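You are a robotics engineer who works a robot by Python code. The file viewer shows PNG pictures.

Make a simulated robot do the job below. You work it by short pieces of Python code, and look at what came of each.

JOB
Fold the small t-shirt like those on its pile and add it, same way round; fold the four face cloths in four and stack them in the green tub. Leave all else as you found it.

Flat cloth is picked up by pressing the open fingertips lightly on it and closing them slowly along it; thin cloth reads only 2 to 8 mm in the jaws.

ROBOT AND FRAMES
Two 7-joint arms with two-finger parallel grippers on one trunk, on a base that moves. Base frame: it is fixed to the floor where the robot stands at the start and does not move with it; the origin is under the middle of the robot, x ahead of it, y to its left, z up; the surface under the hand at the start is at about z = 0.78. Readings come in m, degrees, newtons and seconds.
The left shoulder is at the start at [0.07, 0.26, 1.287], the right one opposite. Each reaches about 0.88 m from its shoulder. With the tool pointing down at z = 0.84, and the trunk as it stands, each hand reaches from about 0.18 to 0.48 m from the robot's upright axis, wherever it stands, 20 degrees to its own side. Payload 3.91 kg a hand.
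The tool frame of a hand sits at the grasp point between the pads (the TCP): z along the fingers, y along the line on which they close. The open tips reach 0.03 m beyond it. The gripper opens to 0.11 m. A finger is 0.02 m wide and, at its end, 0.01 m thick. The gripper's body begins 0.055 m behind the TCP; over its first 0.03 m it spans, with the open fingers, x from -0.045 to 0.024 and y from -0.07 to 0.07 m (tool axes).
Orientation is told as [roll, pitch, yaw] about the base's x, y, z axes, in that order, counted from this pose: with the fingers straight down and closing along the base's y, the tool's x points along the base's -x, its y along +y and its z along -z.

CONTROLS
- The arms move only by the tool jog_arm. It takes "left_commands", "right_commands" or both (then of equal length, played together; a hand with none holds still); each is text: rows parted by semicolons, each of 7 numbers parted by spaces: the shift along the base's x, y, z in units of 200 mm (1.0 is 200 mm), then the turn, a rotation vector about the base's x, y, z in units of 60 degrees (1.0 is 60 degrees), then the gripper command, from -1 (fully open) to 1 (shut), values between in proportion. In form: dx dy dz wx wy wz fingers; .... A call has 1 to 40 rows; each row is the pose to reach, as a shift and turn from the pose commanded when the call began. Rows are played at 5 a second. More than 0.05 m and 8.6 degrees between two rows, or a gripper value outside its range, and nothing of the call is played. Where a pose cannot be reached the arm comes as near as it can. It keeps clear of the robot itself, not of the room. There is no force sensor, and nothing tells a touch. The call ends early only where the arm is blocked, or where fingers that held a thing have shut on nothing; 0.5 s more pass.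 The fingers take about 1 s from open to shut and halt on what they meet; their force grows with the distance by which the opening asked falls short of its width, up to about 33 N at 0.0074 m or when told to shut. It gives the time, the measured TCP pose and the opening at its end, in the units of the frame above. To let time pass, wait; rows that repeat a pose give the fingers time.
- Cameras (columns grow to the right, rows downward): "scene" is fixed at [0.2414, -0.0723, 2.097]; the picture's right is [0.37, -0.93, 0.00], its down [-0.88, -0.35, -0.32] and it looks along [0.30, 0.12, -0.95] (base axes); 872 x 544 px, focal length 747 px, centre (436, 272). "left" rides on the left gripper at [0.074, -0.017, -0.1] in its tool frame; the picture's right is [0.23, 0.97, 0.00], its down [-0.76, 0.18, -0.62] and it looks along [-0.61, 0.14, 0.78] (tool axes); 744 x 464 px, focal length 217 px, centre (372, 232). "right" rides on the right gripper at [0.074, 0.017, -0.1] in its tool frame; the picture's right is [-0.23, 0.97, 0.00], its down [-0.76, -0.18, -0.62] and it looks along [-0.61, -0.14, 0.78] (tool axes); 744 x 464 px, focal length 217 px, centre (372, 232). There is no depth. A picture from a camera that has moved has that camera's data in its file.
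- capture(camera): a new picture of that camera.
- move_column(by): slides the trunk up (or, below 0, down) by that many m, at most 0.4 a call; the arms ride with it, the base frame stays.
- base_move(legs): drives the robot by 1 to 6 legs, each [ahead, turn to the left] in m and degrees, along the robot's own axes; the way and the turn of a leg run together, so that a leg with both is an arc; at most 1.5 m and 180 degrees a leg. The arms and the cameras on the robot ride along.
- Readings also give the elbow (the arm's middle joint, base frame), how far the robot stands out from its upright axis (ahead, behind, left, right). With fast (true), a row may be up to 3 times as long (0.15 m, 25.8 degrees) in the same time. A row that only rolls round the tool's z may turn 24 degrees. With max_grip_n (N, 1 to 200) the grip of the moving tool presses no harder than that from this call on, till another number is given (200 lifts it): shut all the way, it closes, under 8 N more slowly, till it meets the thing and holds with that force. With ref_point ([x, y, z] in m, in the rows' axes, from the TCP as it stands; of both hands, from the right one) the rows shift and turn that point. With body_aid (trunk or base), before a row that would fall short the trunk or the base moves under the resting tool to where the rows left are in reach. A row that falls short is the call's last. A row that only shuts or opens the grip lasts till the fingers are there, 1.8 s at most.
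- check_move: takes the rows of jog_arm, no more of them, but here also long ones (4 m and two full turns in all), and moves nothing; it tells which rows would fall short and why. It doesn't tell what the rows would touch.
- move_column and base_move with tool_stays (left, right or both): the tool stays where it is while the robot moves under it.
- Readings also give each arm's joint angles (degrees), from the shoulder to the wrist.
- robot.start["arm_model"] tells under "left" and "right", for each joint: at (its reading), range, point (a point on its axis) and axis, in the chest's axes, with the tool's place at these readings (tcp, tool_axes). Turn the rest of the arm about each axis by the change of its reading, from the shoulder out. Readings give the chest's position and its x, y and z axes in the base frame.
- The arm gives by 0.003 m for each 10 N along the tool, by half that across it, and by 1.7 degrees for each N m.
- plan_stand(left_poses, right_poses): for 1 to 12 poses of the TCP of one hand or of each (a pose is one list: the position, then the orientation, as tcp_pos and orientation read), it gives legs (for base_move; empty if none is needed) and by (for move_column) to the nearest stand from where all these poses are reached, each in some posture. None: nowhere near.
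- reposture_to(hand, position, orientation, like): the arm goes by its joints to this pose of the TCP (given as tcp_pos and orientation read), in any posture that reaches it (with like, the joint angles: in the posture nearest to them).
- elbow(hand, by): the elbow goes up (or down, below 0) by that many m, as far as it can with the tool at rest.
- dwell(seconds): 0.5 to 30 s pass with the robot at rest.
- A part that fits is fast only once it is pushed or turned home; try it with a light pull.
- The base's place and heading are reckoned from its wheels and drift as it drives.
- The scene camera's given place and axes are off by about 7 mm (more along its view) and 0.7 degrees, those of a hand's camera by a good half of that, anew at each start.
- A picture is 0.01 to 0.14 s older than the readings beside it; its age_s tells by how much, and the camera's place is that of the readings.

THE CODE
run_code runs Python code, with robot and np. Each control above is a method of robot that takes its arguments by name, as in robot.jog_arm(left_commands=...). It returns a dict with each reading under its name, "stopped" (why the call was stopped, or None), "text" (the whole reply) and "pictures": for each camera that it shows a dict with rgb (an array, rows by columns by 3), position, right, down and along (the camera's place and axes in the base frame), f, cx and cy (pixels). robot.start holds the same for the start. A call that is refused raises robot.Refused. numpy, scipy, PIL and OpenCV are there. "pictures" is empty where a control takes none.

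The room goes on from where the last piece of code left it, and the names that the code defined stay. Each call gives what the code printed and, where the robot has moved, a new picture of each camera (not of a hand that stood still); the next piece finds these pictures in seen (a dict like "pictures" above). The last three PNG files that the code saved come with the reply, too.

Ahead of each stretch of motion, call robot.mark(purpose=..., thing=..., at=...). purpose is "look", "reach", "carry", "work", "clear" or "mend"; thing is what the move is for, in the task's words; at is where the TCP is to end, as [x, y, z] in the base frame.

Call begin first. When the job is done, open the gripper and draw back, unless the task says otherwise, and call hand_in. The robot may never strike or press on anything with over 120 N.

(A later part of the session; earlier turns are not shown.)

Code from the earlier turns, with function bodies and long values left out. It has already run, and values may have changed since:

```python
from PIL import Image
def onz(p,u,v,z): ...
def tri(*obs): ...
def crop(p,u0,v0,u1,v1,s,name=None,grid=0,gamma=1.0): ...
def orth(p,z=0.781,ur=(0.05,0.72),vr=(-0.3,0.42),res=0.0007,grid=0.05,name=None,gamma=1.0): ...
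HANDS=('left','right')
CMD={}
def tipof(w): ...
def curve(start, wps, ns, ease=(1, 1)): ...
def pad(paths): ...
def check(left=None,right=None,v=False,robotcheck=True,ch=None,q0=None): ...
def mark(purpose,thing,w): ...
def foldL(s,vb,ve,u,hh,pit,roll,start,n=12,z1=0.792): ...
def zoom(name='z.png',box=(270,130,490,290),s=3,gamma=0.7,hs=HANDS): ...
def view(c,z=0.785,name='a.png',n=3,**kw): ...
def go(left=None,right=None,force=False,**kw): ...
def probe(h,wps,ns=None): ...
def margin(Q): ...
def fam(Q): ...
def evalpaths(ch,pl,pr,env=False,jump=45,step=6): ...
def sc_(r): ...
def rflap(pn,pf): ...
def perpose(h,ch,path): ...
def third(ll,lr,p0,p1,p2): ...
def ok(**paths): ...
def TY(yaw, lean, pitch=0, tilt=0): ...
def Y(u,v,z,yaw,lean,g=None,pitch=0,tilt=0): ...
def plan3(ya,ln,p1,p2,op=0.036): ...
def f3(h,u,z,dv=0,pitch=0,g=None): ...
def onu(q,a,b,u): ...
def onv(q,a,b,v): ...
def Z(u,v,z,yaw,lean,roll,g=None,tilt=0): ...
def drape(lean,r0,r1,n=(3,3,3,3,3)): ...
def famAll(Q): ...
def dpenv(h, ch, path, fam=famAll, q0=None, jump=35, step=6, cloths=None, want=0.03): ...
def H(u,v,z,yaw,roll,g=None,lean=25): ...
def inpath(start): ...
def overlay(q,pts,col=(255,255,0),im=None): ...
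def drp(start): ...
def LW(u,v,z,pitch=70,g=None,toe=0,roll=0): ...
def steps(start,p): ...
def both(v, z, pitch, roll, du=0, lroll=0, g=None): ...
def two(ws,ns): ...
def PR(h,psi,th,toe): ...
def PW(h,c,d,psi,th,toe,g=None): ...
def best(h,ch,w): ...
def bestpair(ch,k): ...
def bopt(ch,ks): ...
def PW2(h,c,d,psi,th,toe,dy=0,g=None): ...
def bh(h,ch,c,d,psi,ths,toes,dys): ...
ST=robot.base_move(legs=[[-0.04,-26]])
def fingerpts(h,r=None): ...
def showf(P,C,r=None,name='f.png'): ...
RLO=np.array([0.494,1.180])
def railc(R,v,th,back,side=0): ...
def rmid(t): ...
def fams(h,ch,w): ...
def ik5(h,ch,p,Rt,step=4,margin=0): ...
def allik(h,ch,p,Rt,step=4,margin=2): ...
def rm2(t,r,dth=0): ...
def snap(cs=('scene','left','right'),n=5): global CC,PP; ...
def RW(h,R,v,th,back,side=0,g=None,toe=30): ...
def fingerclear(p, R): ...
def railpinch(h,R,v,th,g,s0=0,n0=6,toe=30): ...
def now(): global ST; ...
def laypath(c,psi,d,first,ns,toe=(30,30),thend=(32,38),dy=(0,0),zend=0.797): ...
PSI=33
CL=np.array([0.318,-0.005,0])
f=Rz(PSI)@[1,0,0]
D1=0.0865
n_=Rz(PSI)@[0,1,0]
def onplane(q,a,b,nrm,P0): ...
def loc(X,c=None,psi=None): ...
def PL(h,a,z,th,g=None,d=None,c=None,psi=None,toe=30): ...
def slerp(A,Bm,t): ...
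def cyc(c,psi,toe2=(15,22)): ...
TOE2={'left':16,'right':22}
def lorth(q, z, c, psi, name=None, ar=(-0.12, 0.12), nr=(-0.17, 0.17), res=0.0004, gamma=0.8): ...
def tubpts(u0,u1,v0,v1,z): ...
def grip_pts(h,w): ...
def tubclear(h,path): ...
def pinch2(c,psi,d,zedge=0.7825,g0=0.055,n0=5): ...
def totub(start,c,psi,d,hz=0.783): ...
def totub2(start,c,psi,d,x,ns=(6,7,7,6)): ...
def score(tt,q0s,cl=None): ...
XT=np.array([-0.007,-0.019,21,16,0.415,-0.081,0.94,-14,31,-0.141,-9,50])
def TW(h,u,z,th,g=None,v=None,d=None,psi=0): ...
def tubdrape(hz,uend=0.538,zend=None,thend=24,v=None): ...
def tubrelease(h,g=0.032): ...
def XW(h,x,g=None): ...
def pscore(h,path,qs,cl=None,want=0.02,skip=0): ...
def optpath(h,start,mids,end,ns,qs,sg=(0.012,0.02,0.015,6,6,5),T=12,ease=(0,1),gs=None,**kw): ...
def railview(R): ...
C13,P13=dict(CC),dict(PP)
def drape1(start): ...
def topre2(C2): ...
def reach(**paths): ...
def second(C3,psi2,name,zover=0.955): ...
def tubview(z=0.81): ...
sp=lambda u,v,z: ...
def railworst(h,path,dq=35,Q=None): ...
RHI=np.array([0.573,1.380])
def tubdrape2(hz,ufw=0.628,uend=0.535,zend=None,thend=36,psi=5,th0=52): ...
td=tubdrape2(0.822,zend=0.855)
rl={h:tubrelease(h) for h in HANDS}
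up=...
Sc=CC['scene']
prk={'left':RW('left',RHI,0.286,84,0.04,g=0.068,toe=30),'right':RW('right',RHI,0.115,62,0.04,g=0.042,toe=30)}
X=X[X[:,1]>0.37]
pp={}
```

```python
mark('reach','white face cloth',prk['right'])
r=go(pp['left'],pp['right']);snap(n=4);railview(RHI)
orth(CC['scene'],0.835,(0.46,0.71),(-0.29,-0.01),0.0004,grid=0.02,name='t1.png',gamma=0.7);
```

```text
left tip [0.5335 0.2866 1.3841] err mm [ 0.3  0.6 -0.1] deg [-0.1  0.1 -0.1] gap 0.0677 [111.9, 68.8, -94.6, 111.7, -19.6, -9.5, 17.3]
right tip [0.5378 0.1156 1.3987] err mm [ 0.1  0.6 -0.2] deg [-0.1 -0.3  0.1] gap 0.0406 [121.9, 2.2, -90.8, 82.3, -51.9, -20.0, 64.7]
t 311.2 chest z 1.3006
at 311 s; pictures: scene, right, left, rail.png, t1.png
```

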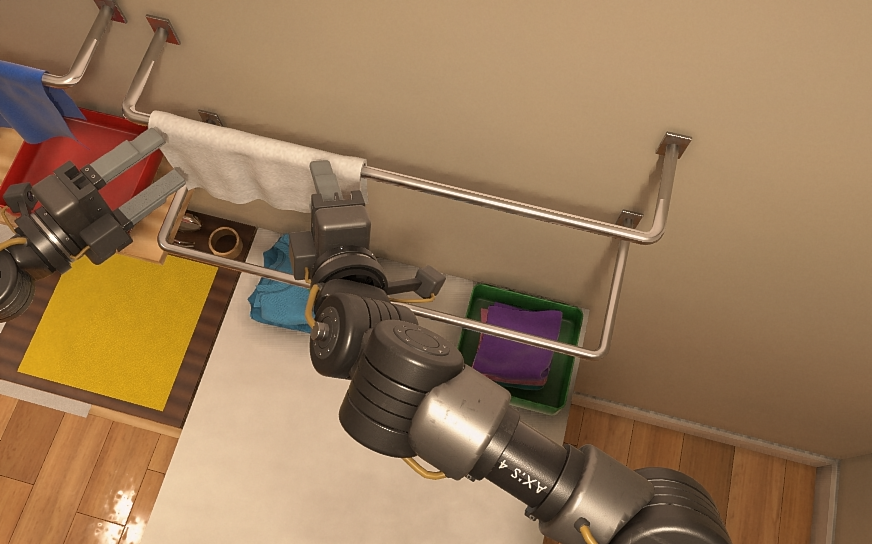

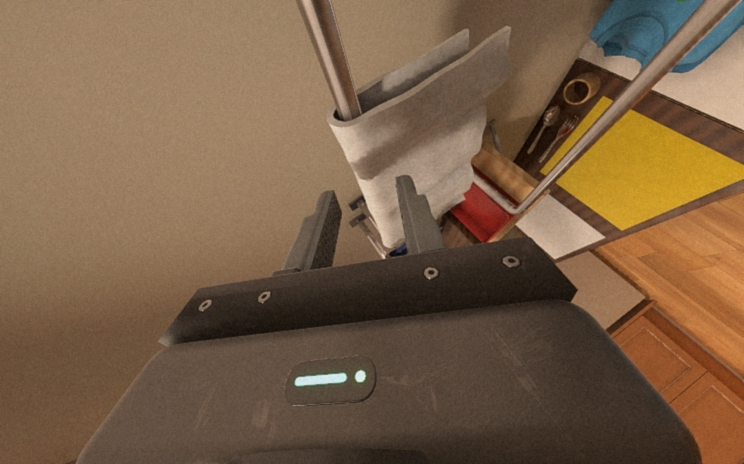

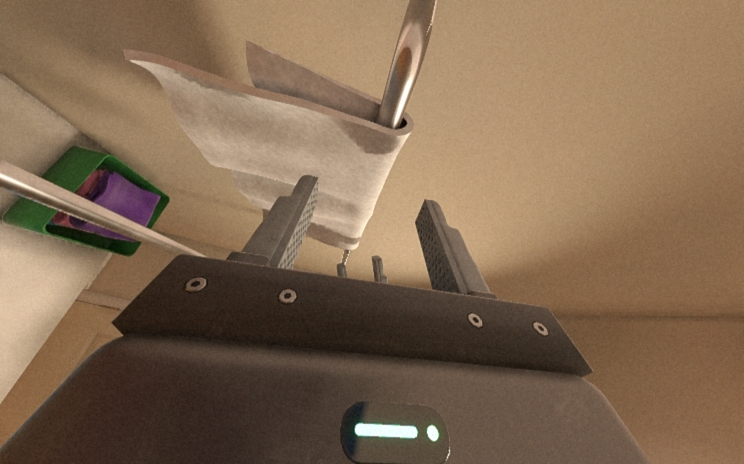

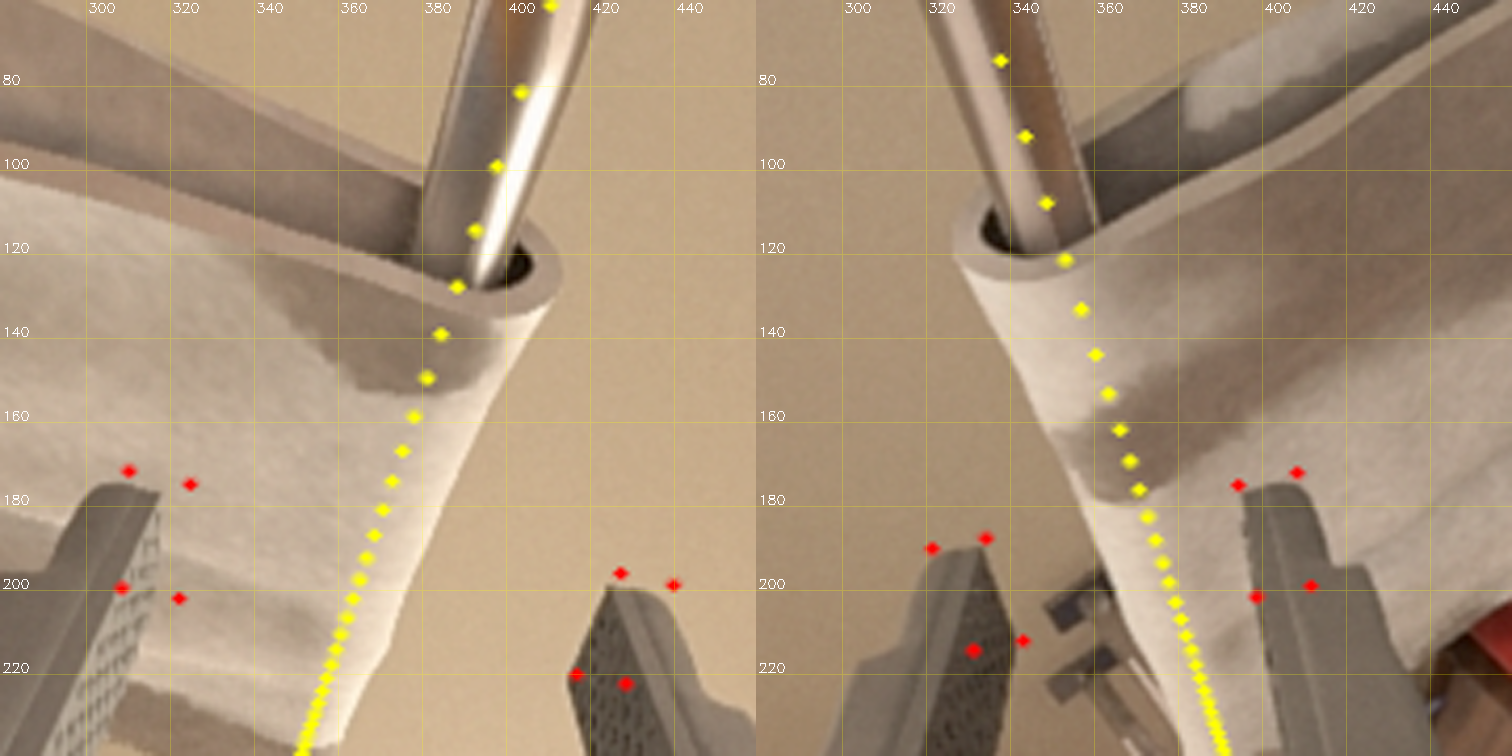

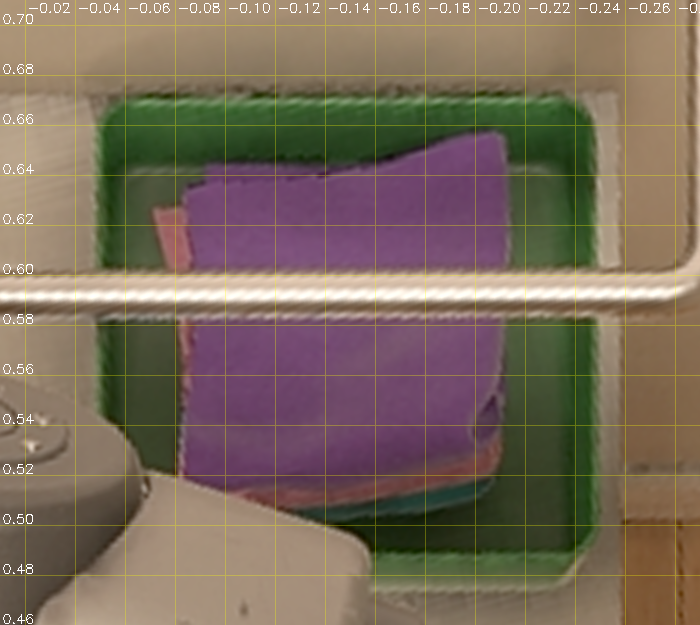

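```python
L,Rr=CC['left'],CC['right']
print('L front',tri((L,125,52),(C13['left'],509,103)),'L back',tri((L,247,41),(C13['left'],583,105)))
print('R front',tri((Rr,510,26),(C13['right'],227,110)),'R back',tri((Rr,468,29),(C13['right'],204,104)))
pL=railpinch('left',RHI,0.286,85,0.07,0.0016);pR=railpinch('right',RHI,0.114,60,0.04,0.001)
print(fingerclear(pL[:6],RHI),fingerclear(pR[:6],RHI))
mark('reach','white face cloth',pR[8])
r=go(pL,pR,max_grip_n=9);print(r['stopped'])
zoom(box=(250,100,500,290),s=3,gamma=1.0)
CLOTHS=[]
p={h:curve(CMD[h],[PW(h,(0.478,0.2,1.372),D1,0,{'left':72,'right':60}[h],33),PW(h,(0.44,0.18,1.285),D1,0,58,35),PW(h,(0.433,0.13,1.16),D1,0,54,35),PW(h,(0.43,0.07,1.05),D1,5,52,33),PW(h,(0.412,0.045,0.972),D1,21,50,30),PL(h,0.088,0.915,48)],[7,5,5,5,5,6]) for h in HANDS}
pd=drape1({h:p[h][-1] for h in HANDS})
Q=check(p['left']+pd['left'],p['right']+pd['right'])
for h in HANDS:
    if Q[h] is not None: print(margin(Q[h]).round(0).astype(int).tolist(),np.abs(np.diff(Q[h],axis=0)).max())
```

```text
L front (array([0.5534, 0.3207, 1.2427]), [0.0004, 0.0004]) L back (array([0.5832, 0.3259, 1.2916]), [0.0001, 0.0001])
R front (array([0.5648, 0.0891, 1.2589]), [0.0001, 0.0001]) R back (array([0.5844, 0.0891, 1.276 ]), [0.0001, 0.0001])
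[0.0465 0.0412 0.0359 0.0334 0.0333 0.0334] [0.0379 0.0313 0.0242 0.02   0.0194 0.019 ]
left tip [0.5537 0.2865 1.3832] err mm [ 0.5  0.6 -0.1] deg [-0.1  0.1 -0.1] gap 0.0111 [110.7, 66.6, -95.5, 108.0, -16.9, -8.6, 15.3]
right tip [0.5565 0.1138 1.3908] err mm [ 0.3 -0.1 -0.1] deg [ 0.   0.  -0.1] gap 0.0107 [120.1, 1.5, -90.3, 77.2, -51.5, -17.2, 61.7]
t 319.3 chest z 1.3002
None
left no path at row 27
right 48 rows, step 0.028 3.3 margin 21 env (0.01, 'railHi', 'finger', 0) end [  67.   36. -124.  100.   -0.   -6.    3.]
left hand would fall short: row 14, 15 (row 14: the arm can't take that pose from this posture; short by 0.017 m and 3.0 degrees; another posture of the arm reaches the last pose; with body_aid the robot looks for a place from which the rows are in reach)
[24, 25, 25, 25, 25, 25, 25, 24, 24, 25, 25, 25, 25, 25, 23, 22, 21, 21, 21, 21, 21, 22, 23, 23, 22, 22, 23, 23, 23, 23, 23, 23, 23, 23, 22, 22, 23, 24, 23, 22, 22, 22, 22, 22, 22, 23, 23, 23] 8.511911478482872
at 320 s; pictures: scene, right, left, z.png
```

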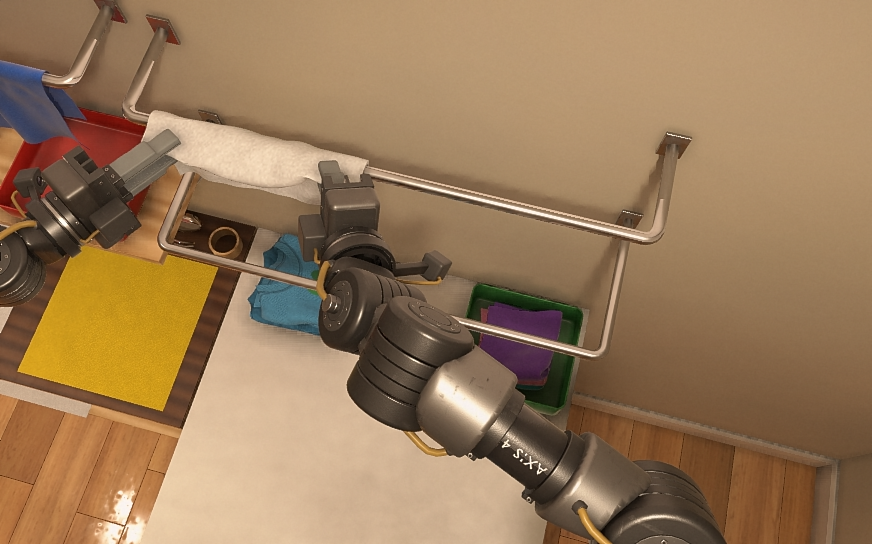

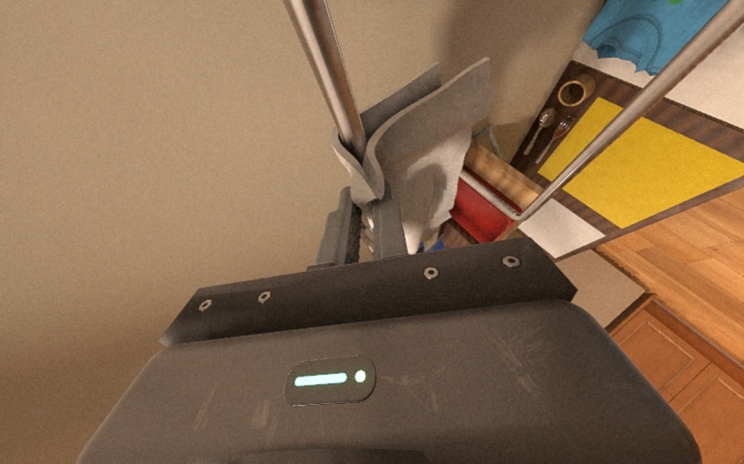

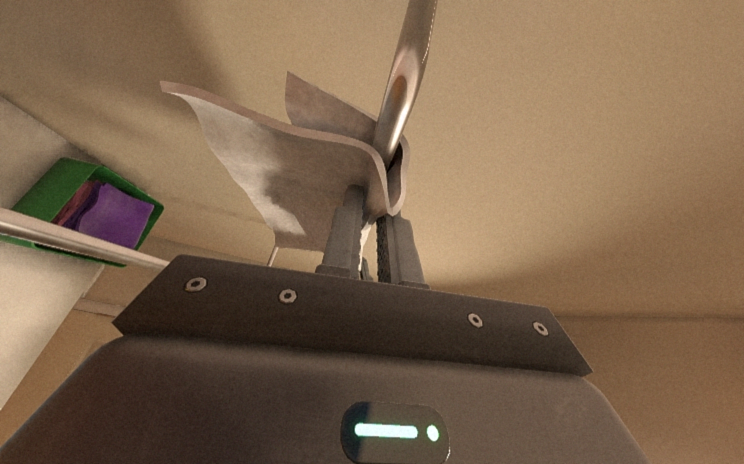

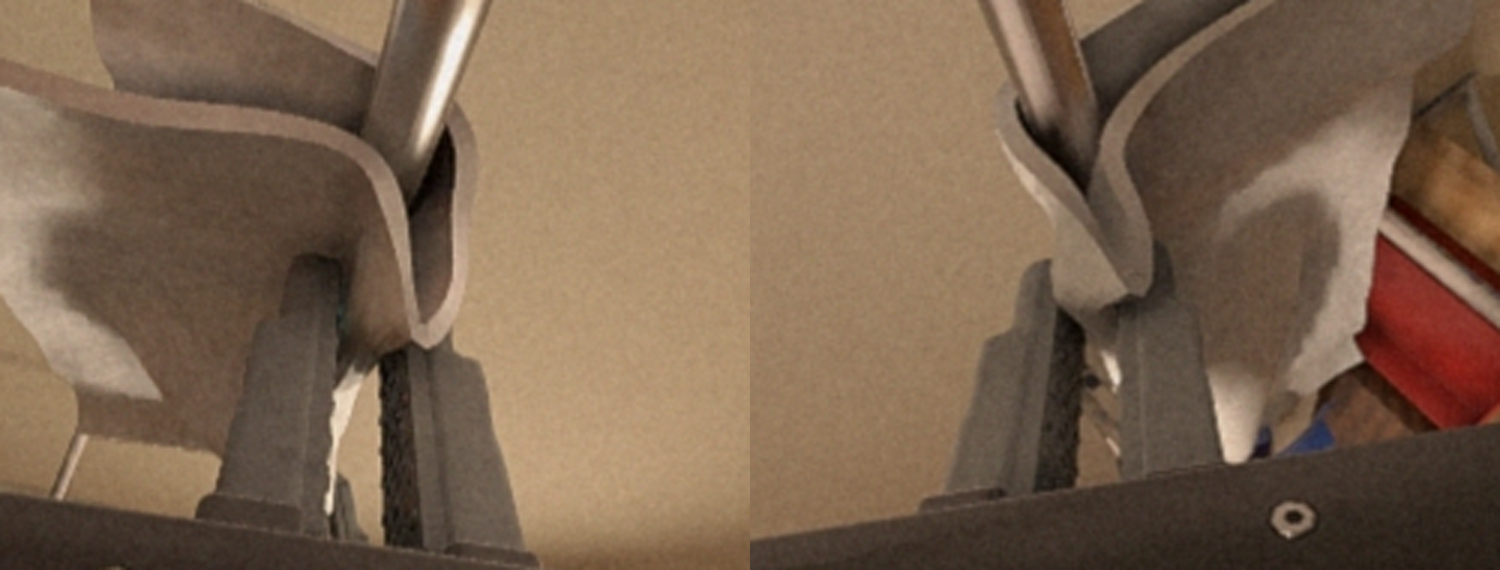

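```python
def wpath(vs,ths=(58,54,52),us=(0.445,0.433,0.43),ns=(7,7,5,5,5,6)):
    return {h:curve(CMD[h],[PW(h,(0.482,0.19,1.378),D1,0,{'left':72,'right':60}[h],33),PW(h,(us[0],vs[0],1.30),D1,0,ths[0],34),PW(h,(us[1],vs[1],1.17),D1,0,ths[1],34),PW(h,(us[2],vs[2],1.05),D1,5,ths[2],32),PW(h,(0.412,vs[3],0.972),D1,21,50,30),PL(h,0.088,0.915,48)],list(ns)) for h in HANDS}
for vs in ((0.10,0.03,0.01,0.02),(0.06,0.0,-0.01,0.01),(0.03,-0.03,-0.03,0.0),(0.19,0.195,0.185,0.105)):
    p=wpath(vs);pd=drape1({h:p[h][-1] for h in HANDS});print(vs)
    Q=check(p['left']+pd['left'],p['right']+pd['right'])
    if Q['left'] is not None: print(np.abs(np.diff(Q['left'],axis=0)).max())
```

```text
(0.1, 0.03, 0.01, 0.02)
left no path at row 28
right 50 rows, step 0.033 3.5 margin 15 env (0.01, 'railHi', 'finger', 0) end [  67.   36. -124.  100.   -0.   -6.    3.]
left hand would fall short: row 15, 16, 17, 18 (row 15: the arm can't take that pose from this posture; short by 0.027 m and 5.0 degrees; another posture of the arm reaches the last pose; with body_aid the robot looks for a place from which the rows are in reach)
(0.06, 0.0, -0.01, 0.01)
left no path at row 28
right 50 rows, step 0.031 3.5 margin 13 env (0.01, 'railHi', 'finger', 0) end [  67.   36. -124.  100.   -0.   -6.    3.]
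left hand would fall short: row 14, 15, 16, 17, 18, 19, 20, 21, 22 (row 14: the arm can't take that pose from this posture; short by 0.005 m and 1.0 degrees; another posture of the arm reaches the last pose; with body_aid the robot looks for a place from which the rows are in reach)
(0.03, -0.03, -0.03, 0.0)
left 50 rows, step 0.033 4.2 margin 13 env (0.013, 'railHi', 'finger', 0) end [  58.   13. -127.  120.  -26.  -92.   91.]
right 50 rows, step 0.033 3.5 margin 12 env (0.01, 'railHi', 'finger', 0) end [  67.   36. -124.  100.   -0.   -6.    3.]
arms (0.16, 'finger', 'finger', 0)
every row is in reach
6.2726714487324955
(0.19, 0.195, 0.185, 0.105)
left no path at row 31
right 50 rows, step 0.029 3.5 margin 20 env (0.01, 'railHi', 'finger', 0) end [  67.   36. -124.  100.   -0.   -6.    3.]
every row is in reach
at 321 s; pictures: scene
```

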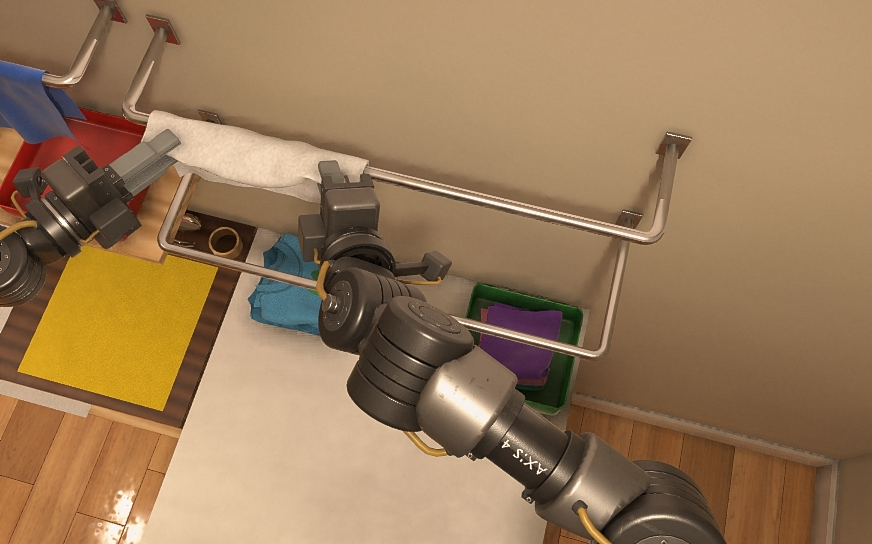

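```python
p=wpath((0.025,-0.042,-0.04,-0.005),ns=(7,8,5,5,5,6));pd=drape1({h:p[h][-1] for h in HANDS})
ok(left=p['left']+pd['left'],right=p['right']+pd['right'])
print([min(np.hypot(grip_pts(h,w)[:,0]-RLO[0],grip_pts(h,w)[:,2]-RLO[1]).min() for w in p[h]).round(3) for h in HANDS])
mark('carry','white face cloth',p['right'][-1])
r=go(p['left'],p['right'],max_grip_n=25)
assert all(0.003<r[h+'_finger_gap']<0.011 for h in HANDS)
zoom('hang.png',box=(200,0,560,280),s=2,gamma=1.0)
mark('work','white face cloth',pd['right'][-1])
r=go(pd['left'],pd['right']);snap(n=3)
lorth(CC['scene'],0.786,CL,PSI,'d.png',gamma=1.5)
Image.fromarray(np.hstack([crop(PP[c],200,50,560,280,2,gamma=1.0) for c in HANDS])).save('h.png')
```

```text
[np.float64(0.047), np.float64(0.047)]
left tip [0.3454 0.1155 0.9148] err mm [ 0.7  0.1 -0.2] deg [ 0.2 -0.  -0.3] gap 0.0059 [58.7, 31.6, -102.1, 129.3, -38.6, -94.6, 69.8]
right tip [ 0.4389 -0.0297  0.9142] err mm [-0.1 -0.1 -0.9] deg [ 0.2 -0.2 -0.1] gap 0.005 [68.0, 31.6, -99.3, 95.2, -16.4, -4.5, 2.2]
t 328.4 chest z 1.2992
left tip [0.2326 0.043  0.7964] err mm [ 0.3  0.5 -0.5] deg [0.1 0.1 0.1] gap 0.0059 [52.5, 15.6, -117.3, 119.0, -43.8, -92.4, 98.0]
right tip [ 0.3264 -0.1024  0.797 ] err mm [-0.1  0.1 -0.1] deg [ 0.2 -0.1 -0.1] gap 0.005 [57.4, 39.4, -106.8, 100.0, -11.9, -6.6, -3.6]
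t 331.9 chest z 1.2997
at 332 s; pictures: scene, right, left, hang.png, d.png, h.png
```

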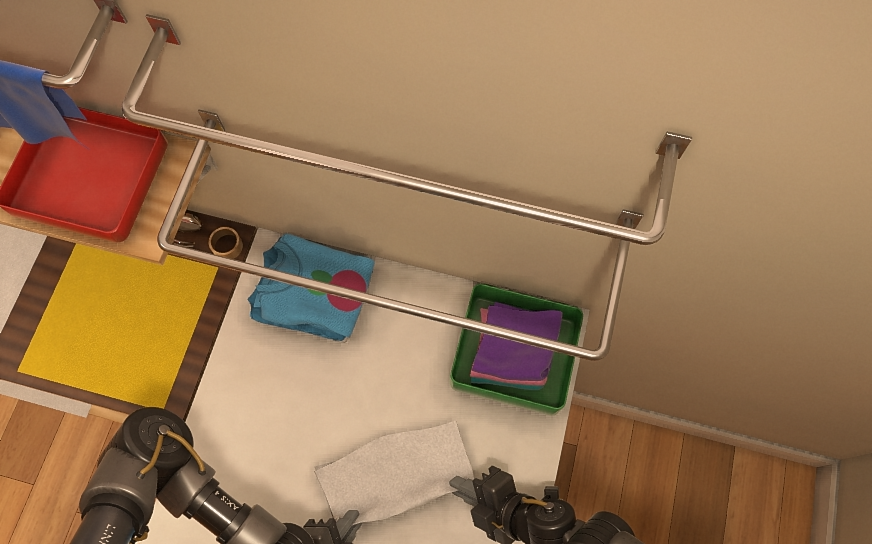

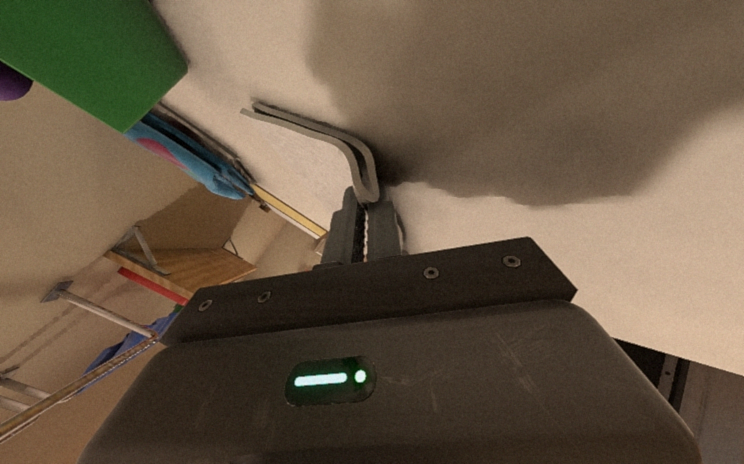

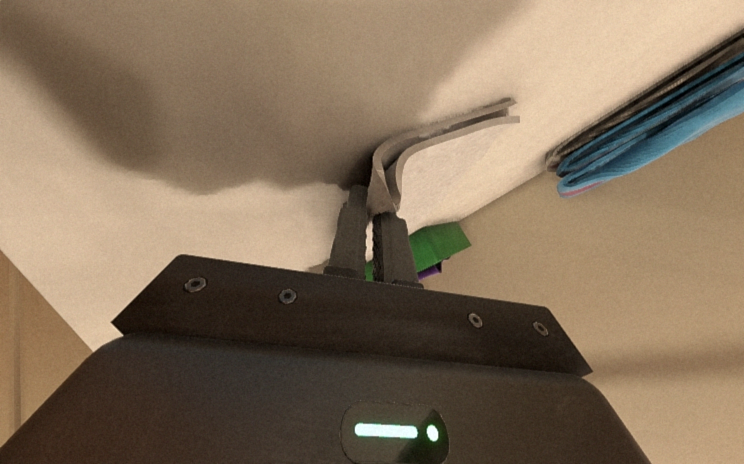

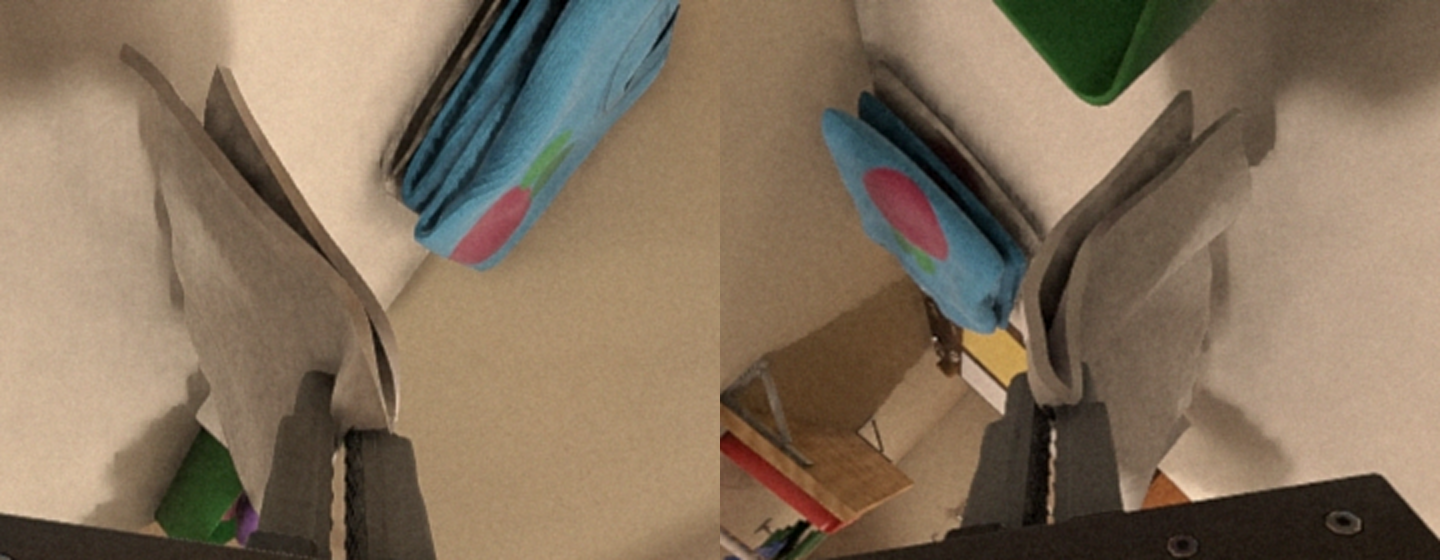

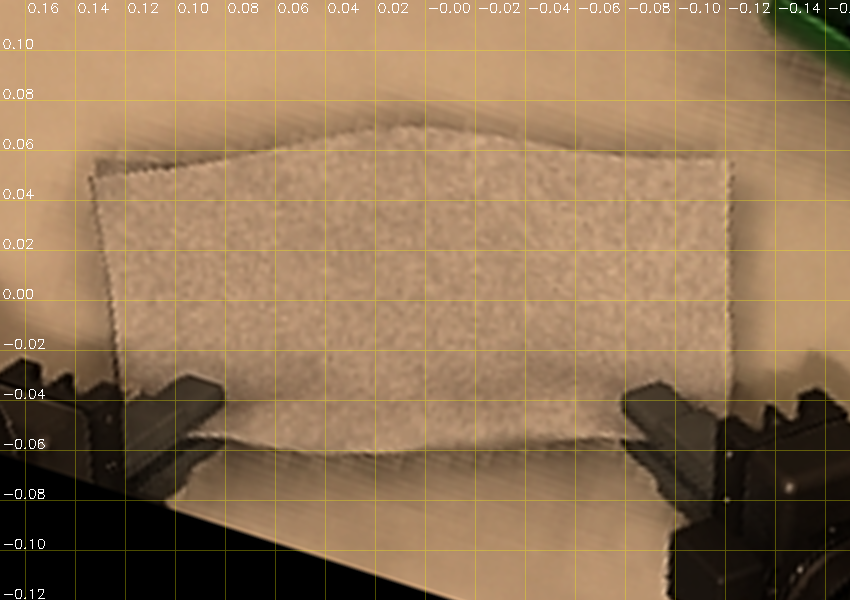

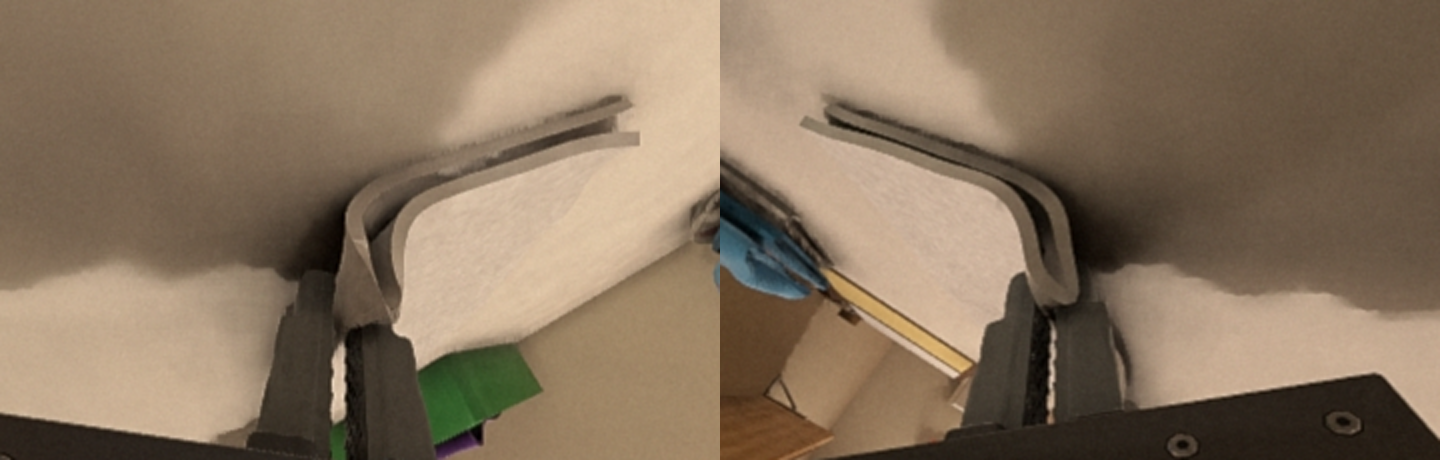

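```python
D2=0.043
C2=CL+n_*0.003-f*0.0015
t2=topre2(C2);Q=check(t2['left'],t2['right'])
mark('reach','white face cloth',t2['right'][-1])
r=go(t2['left'],t2['right']);snap(n=4)
for c in CC: lorth(CC[c],0.786,C2,PSI,c+'_o.png',gamma=1.3)
```

```text
left 24 rows, step 0.013 6.7 margin 14 env (0.044, 'table', 'body', 0) end [  86.    3. -128.   79.  -46.   18.   23.]
right 24 rows, step 0.009 7.2 margin 16 env (0.035, 'table', 'body', 0) end [  70.    7. -110.  111.  -67.  -47.  156.]
arms (0.062, 'finger', 'finger', 18)
every row is in reach
left tip [0.352  0.0211 0.8278] err mm [ 0.9  1.  -0.2] deg [-0.   0.2  0.2] gap 0.0553 [74.3, 7.4, -101.8, 73.3, -69.8, 5.0, 8.9]
right tip [ 0.2791 -0.0266  0.8281] err mm [-0.   0.2  0.1] deg [-0.2 -0.2 -0. ] gap 0.0551 [65.1, 8.1, -102.2, 110.6, -73.7, -49.0, 153.8]
t 337.7 chest z 1.2996
at 338 s; pictures: scene, right, left, scene_o.png, left_o.png, right_o.png
```

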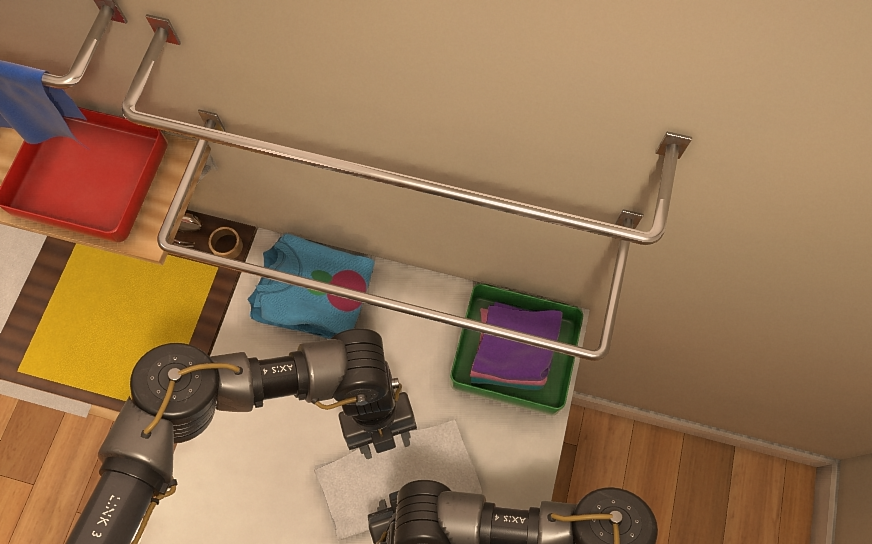

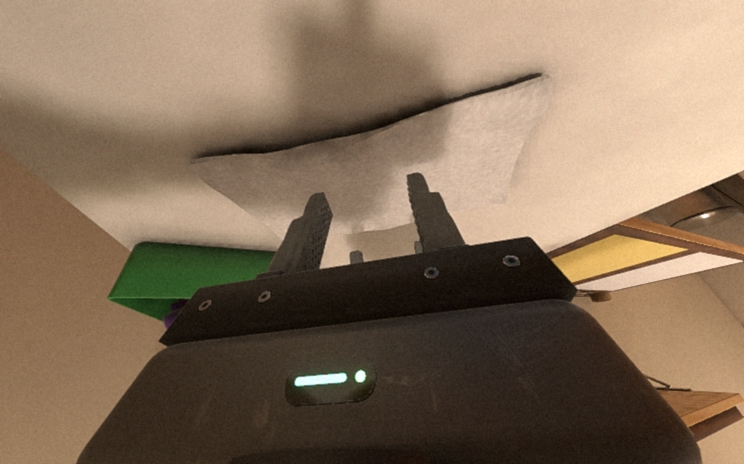

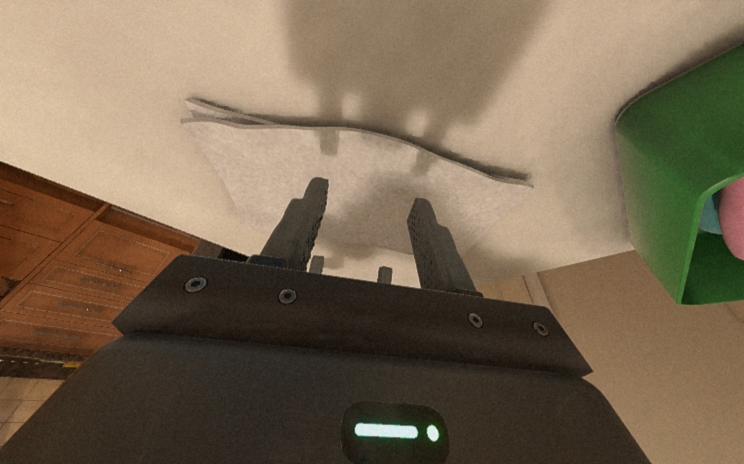

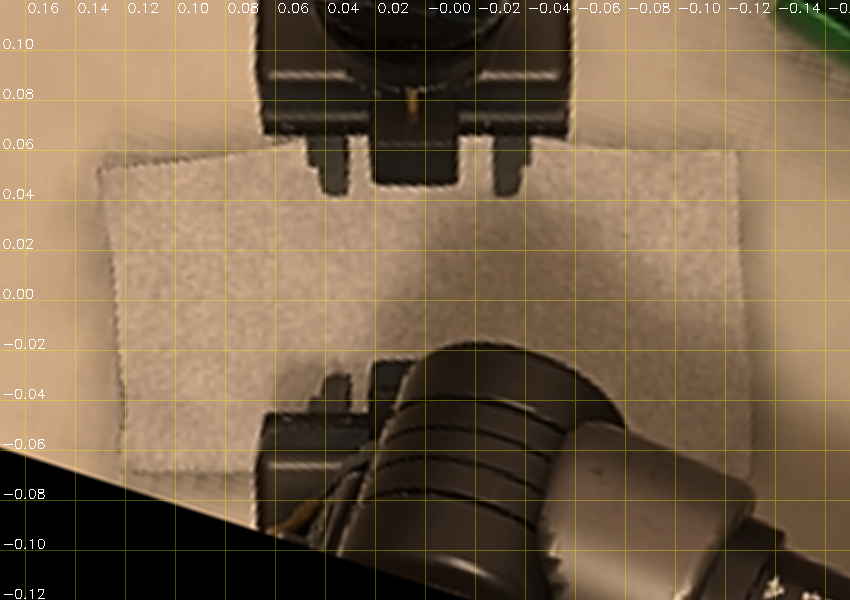

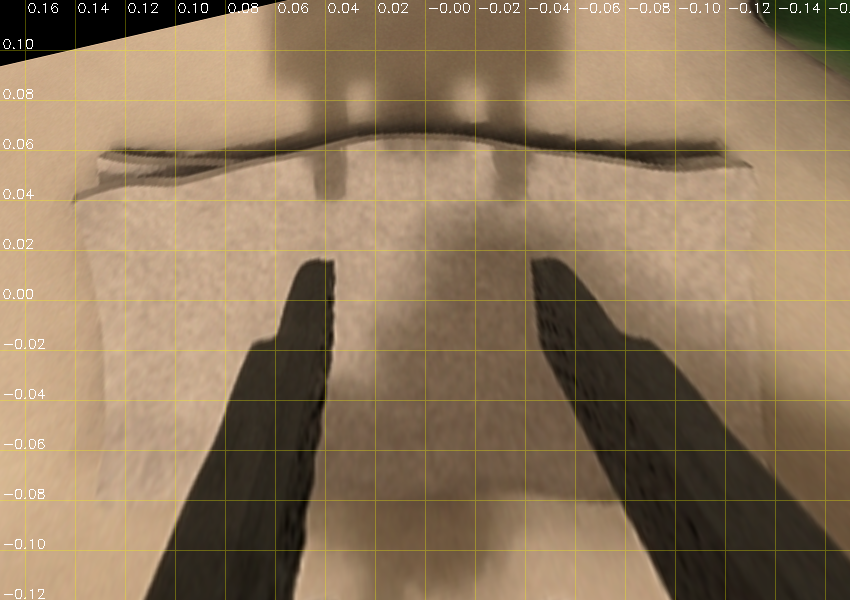

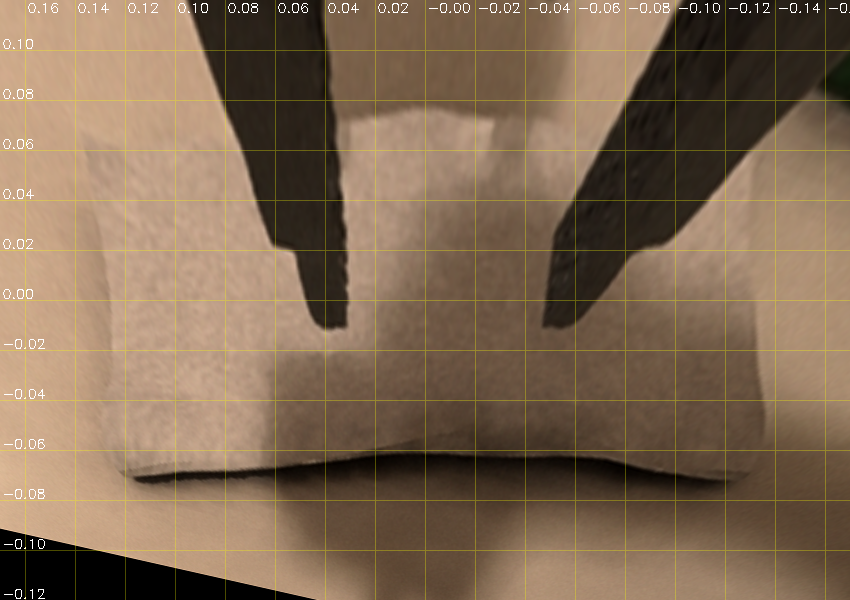

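```python
C3=C2-n_*0.001;psi2=PSI-90+3.3;TV=-0.149
p2=pinch2(C3,psi2,D2);c=np.array([C3[0],C3[1],0]);x=XT
tt={h:curve(p2[h][-1],[PW(h,c+[x[0],x[1],0.85],D2,-36,x[3],TOE2[h]),PW(h,(0.412,x[5],0.948),D2,x[7],x[8]+1,TOE2[h]),PW(h,(0.485,x[9],0.992),D2,-8,54,TOE2[h]),PW(h,(0.592,TV,0.985),D2,0,67,TOE2[h])],[8,7,6,7]) for h in HANDS}
Q=check(p2['left']+tt['left'],p2['right']+tt['right'])
for h in HANDS: print(railworst(h,tt[h],Q=Q[h][len(p2[h]):]))
```

```text
left 42 rows, step 0.023 4.3 margin 18 env (0.044, 'railLo', 'j5', 0) end [  85.   -3. -124.   76.  -12.  -54.   48.]
right 42 rows, step 0.029 4.3 margin 16 env (0.059, 'railLo', 'body', 38) end [  83.   36. -127.   94.   20.  -34.   14.]
arms (0.067, 'finger', 'finger', 17)
every row is in reach
[0.078 0.078 0.079 0.08  0.084 0.089 0.095 0.1   0.103 0.101 0.097 0.093 0.087 0.085 0.083 0.084 0.083 0.078 0.075 0.071 0.068 0.066 0.062 0.059
 0.059 0.055 0.052 0.051]
[0.118 0.119 0.117 0.117 0.118 0.115 0.118 0.117 0.116 0.115 0.119 0.123 0.13  0.136 0.126 0.115 0.106 0.098 0.09  0.084 0.079 0.074 0.069 0.064
 0.062 0.062 0.063 0.064]
at 338 s; pictures: scene
```

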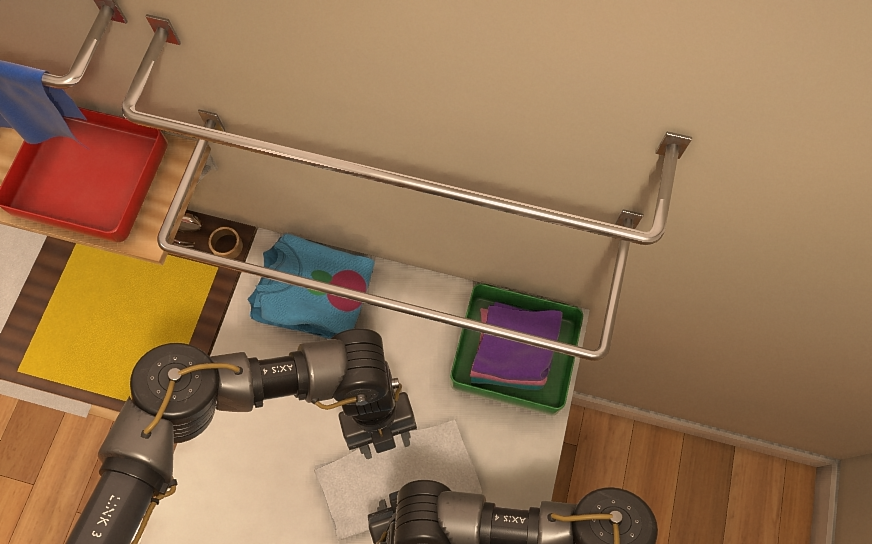

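```python
tt={h:curve(p2[h][-1],[PW(h,c+[x[0],x[1],0.85],D2,-36,x[3],TOE2[h]),PW(h,(0.412,x[5],0.948),D2,x[7],x[8]+1,TOE2[h]),PW(h,(0.485,x[9],0.992),D2,-8,53,TOE2[h]),PW(h,(0.594,TV,0.983),D2,0,63,TOE2[h])],[8,7,6,7]) for h in HANDS}
Q=check(p2['left']+tt['left'],p2['right']+tt['right'],robotcheck=False);ok(left=p2['left']+tt['left'],right=p2['right']+tt['right'])
cl=[railworst(h,tt[h][-4:],Q=Q[h][-4:]).min() for h in HANDS];print(cl);assert min(cl)>0.02
mark('reach','white face cloth',p2['right'][-1]);r=go(p2['left'],p2['right'])
zoom('pinch.png',box=(150,80,600,290),s=1.7,gamma=1.0)
assert all(0.0075<r[h+'_finger_gap']<0.016 for h in HANDS)
mark('carry','white face cloth',tt['right'][-1]);r=go(tt['left'],tt['right']);snap(n=3)
for c_ in HANDS: crop(PP[c_],120,0,620,300,2.5,name=c_+'.png',gamma=0.75,grid=20)
```

```text
left 42 rows, step 0.023 4.3 margin 18 env (0.037, 'railLo', 'j5', 41) end [  86.   -3. -122.   75.  -18.  -50.   52.]
right 42 rows, step 0.029 4.3 margin 16 env (0.053, 'railLo', 'body', 38) end [  85.   36. -124.   94.   12.  -32.   19.]
arms (0.067, 'finger', 'finger', 17)
[np.float64(0.04), np.float64(0.056)]
left tip [0.3496 0.0206 0.7891] err mm [-0.7 -0.5  2.8] deg [-0.3  0.  -0. ] gap 0.0095 [70.2, 6.7, -102.9, 68.6, -66.3, 3.2, 7.8]
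right tip [ 0.2817 -0.0283  0.7897] err mm [0.6 1.3 2.4] deg [ 0.2 -0.2 -0.1] gap 0.0099 [60.5, 11.6, -103.3, 105.4, -60.5, -50.5, 135.1]
t 341.7 chest z 1.2996
left tip [ 0.595  -0.1061  0.9826] err mm [ 1.  -0.2 -0.3] deg [-0.1  0.2  0.1] gap 0.0084 [76.3, 2.1, -106.0, 74.9, -12.5, -53.0, 29.2]
right tip [ 0.5936 -0.1901  0.9822] err mm [-0.3  1.8 -0.7] deg [0.3 0.2 0. ] gap 0.0086 [78.0, 38.5, -112.6, 93.9, 7.1, -31.6, 12.9]
t 347.8 chest z 1.2993
at 348 s; pictures: scene, right, left, pinch.png, left.png, right.png
```

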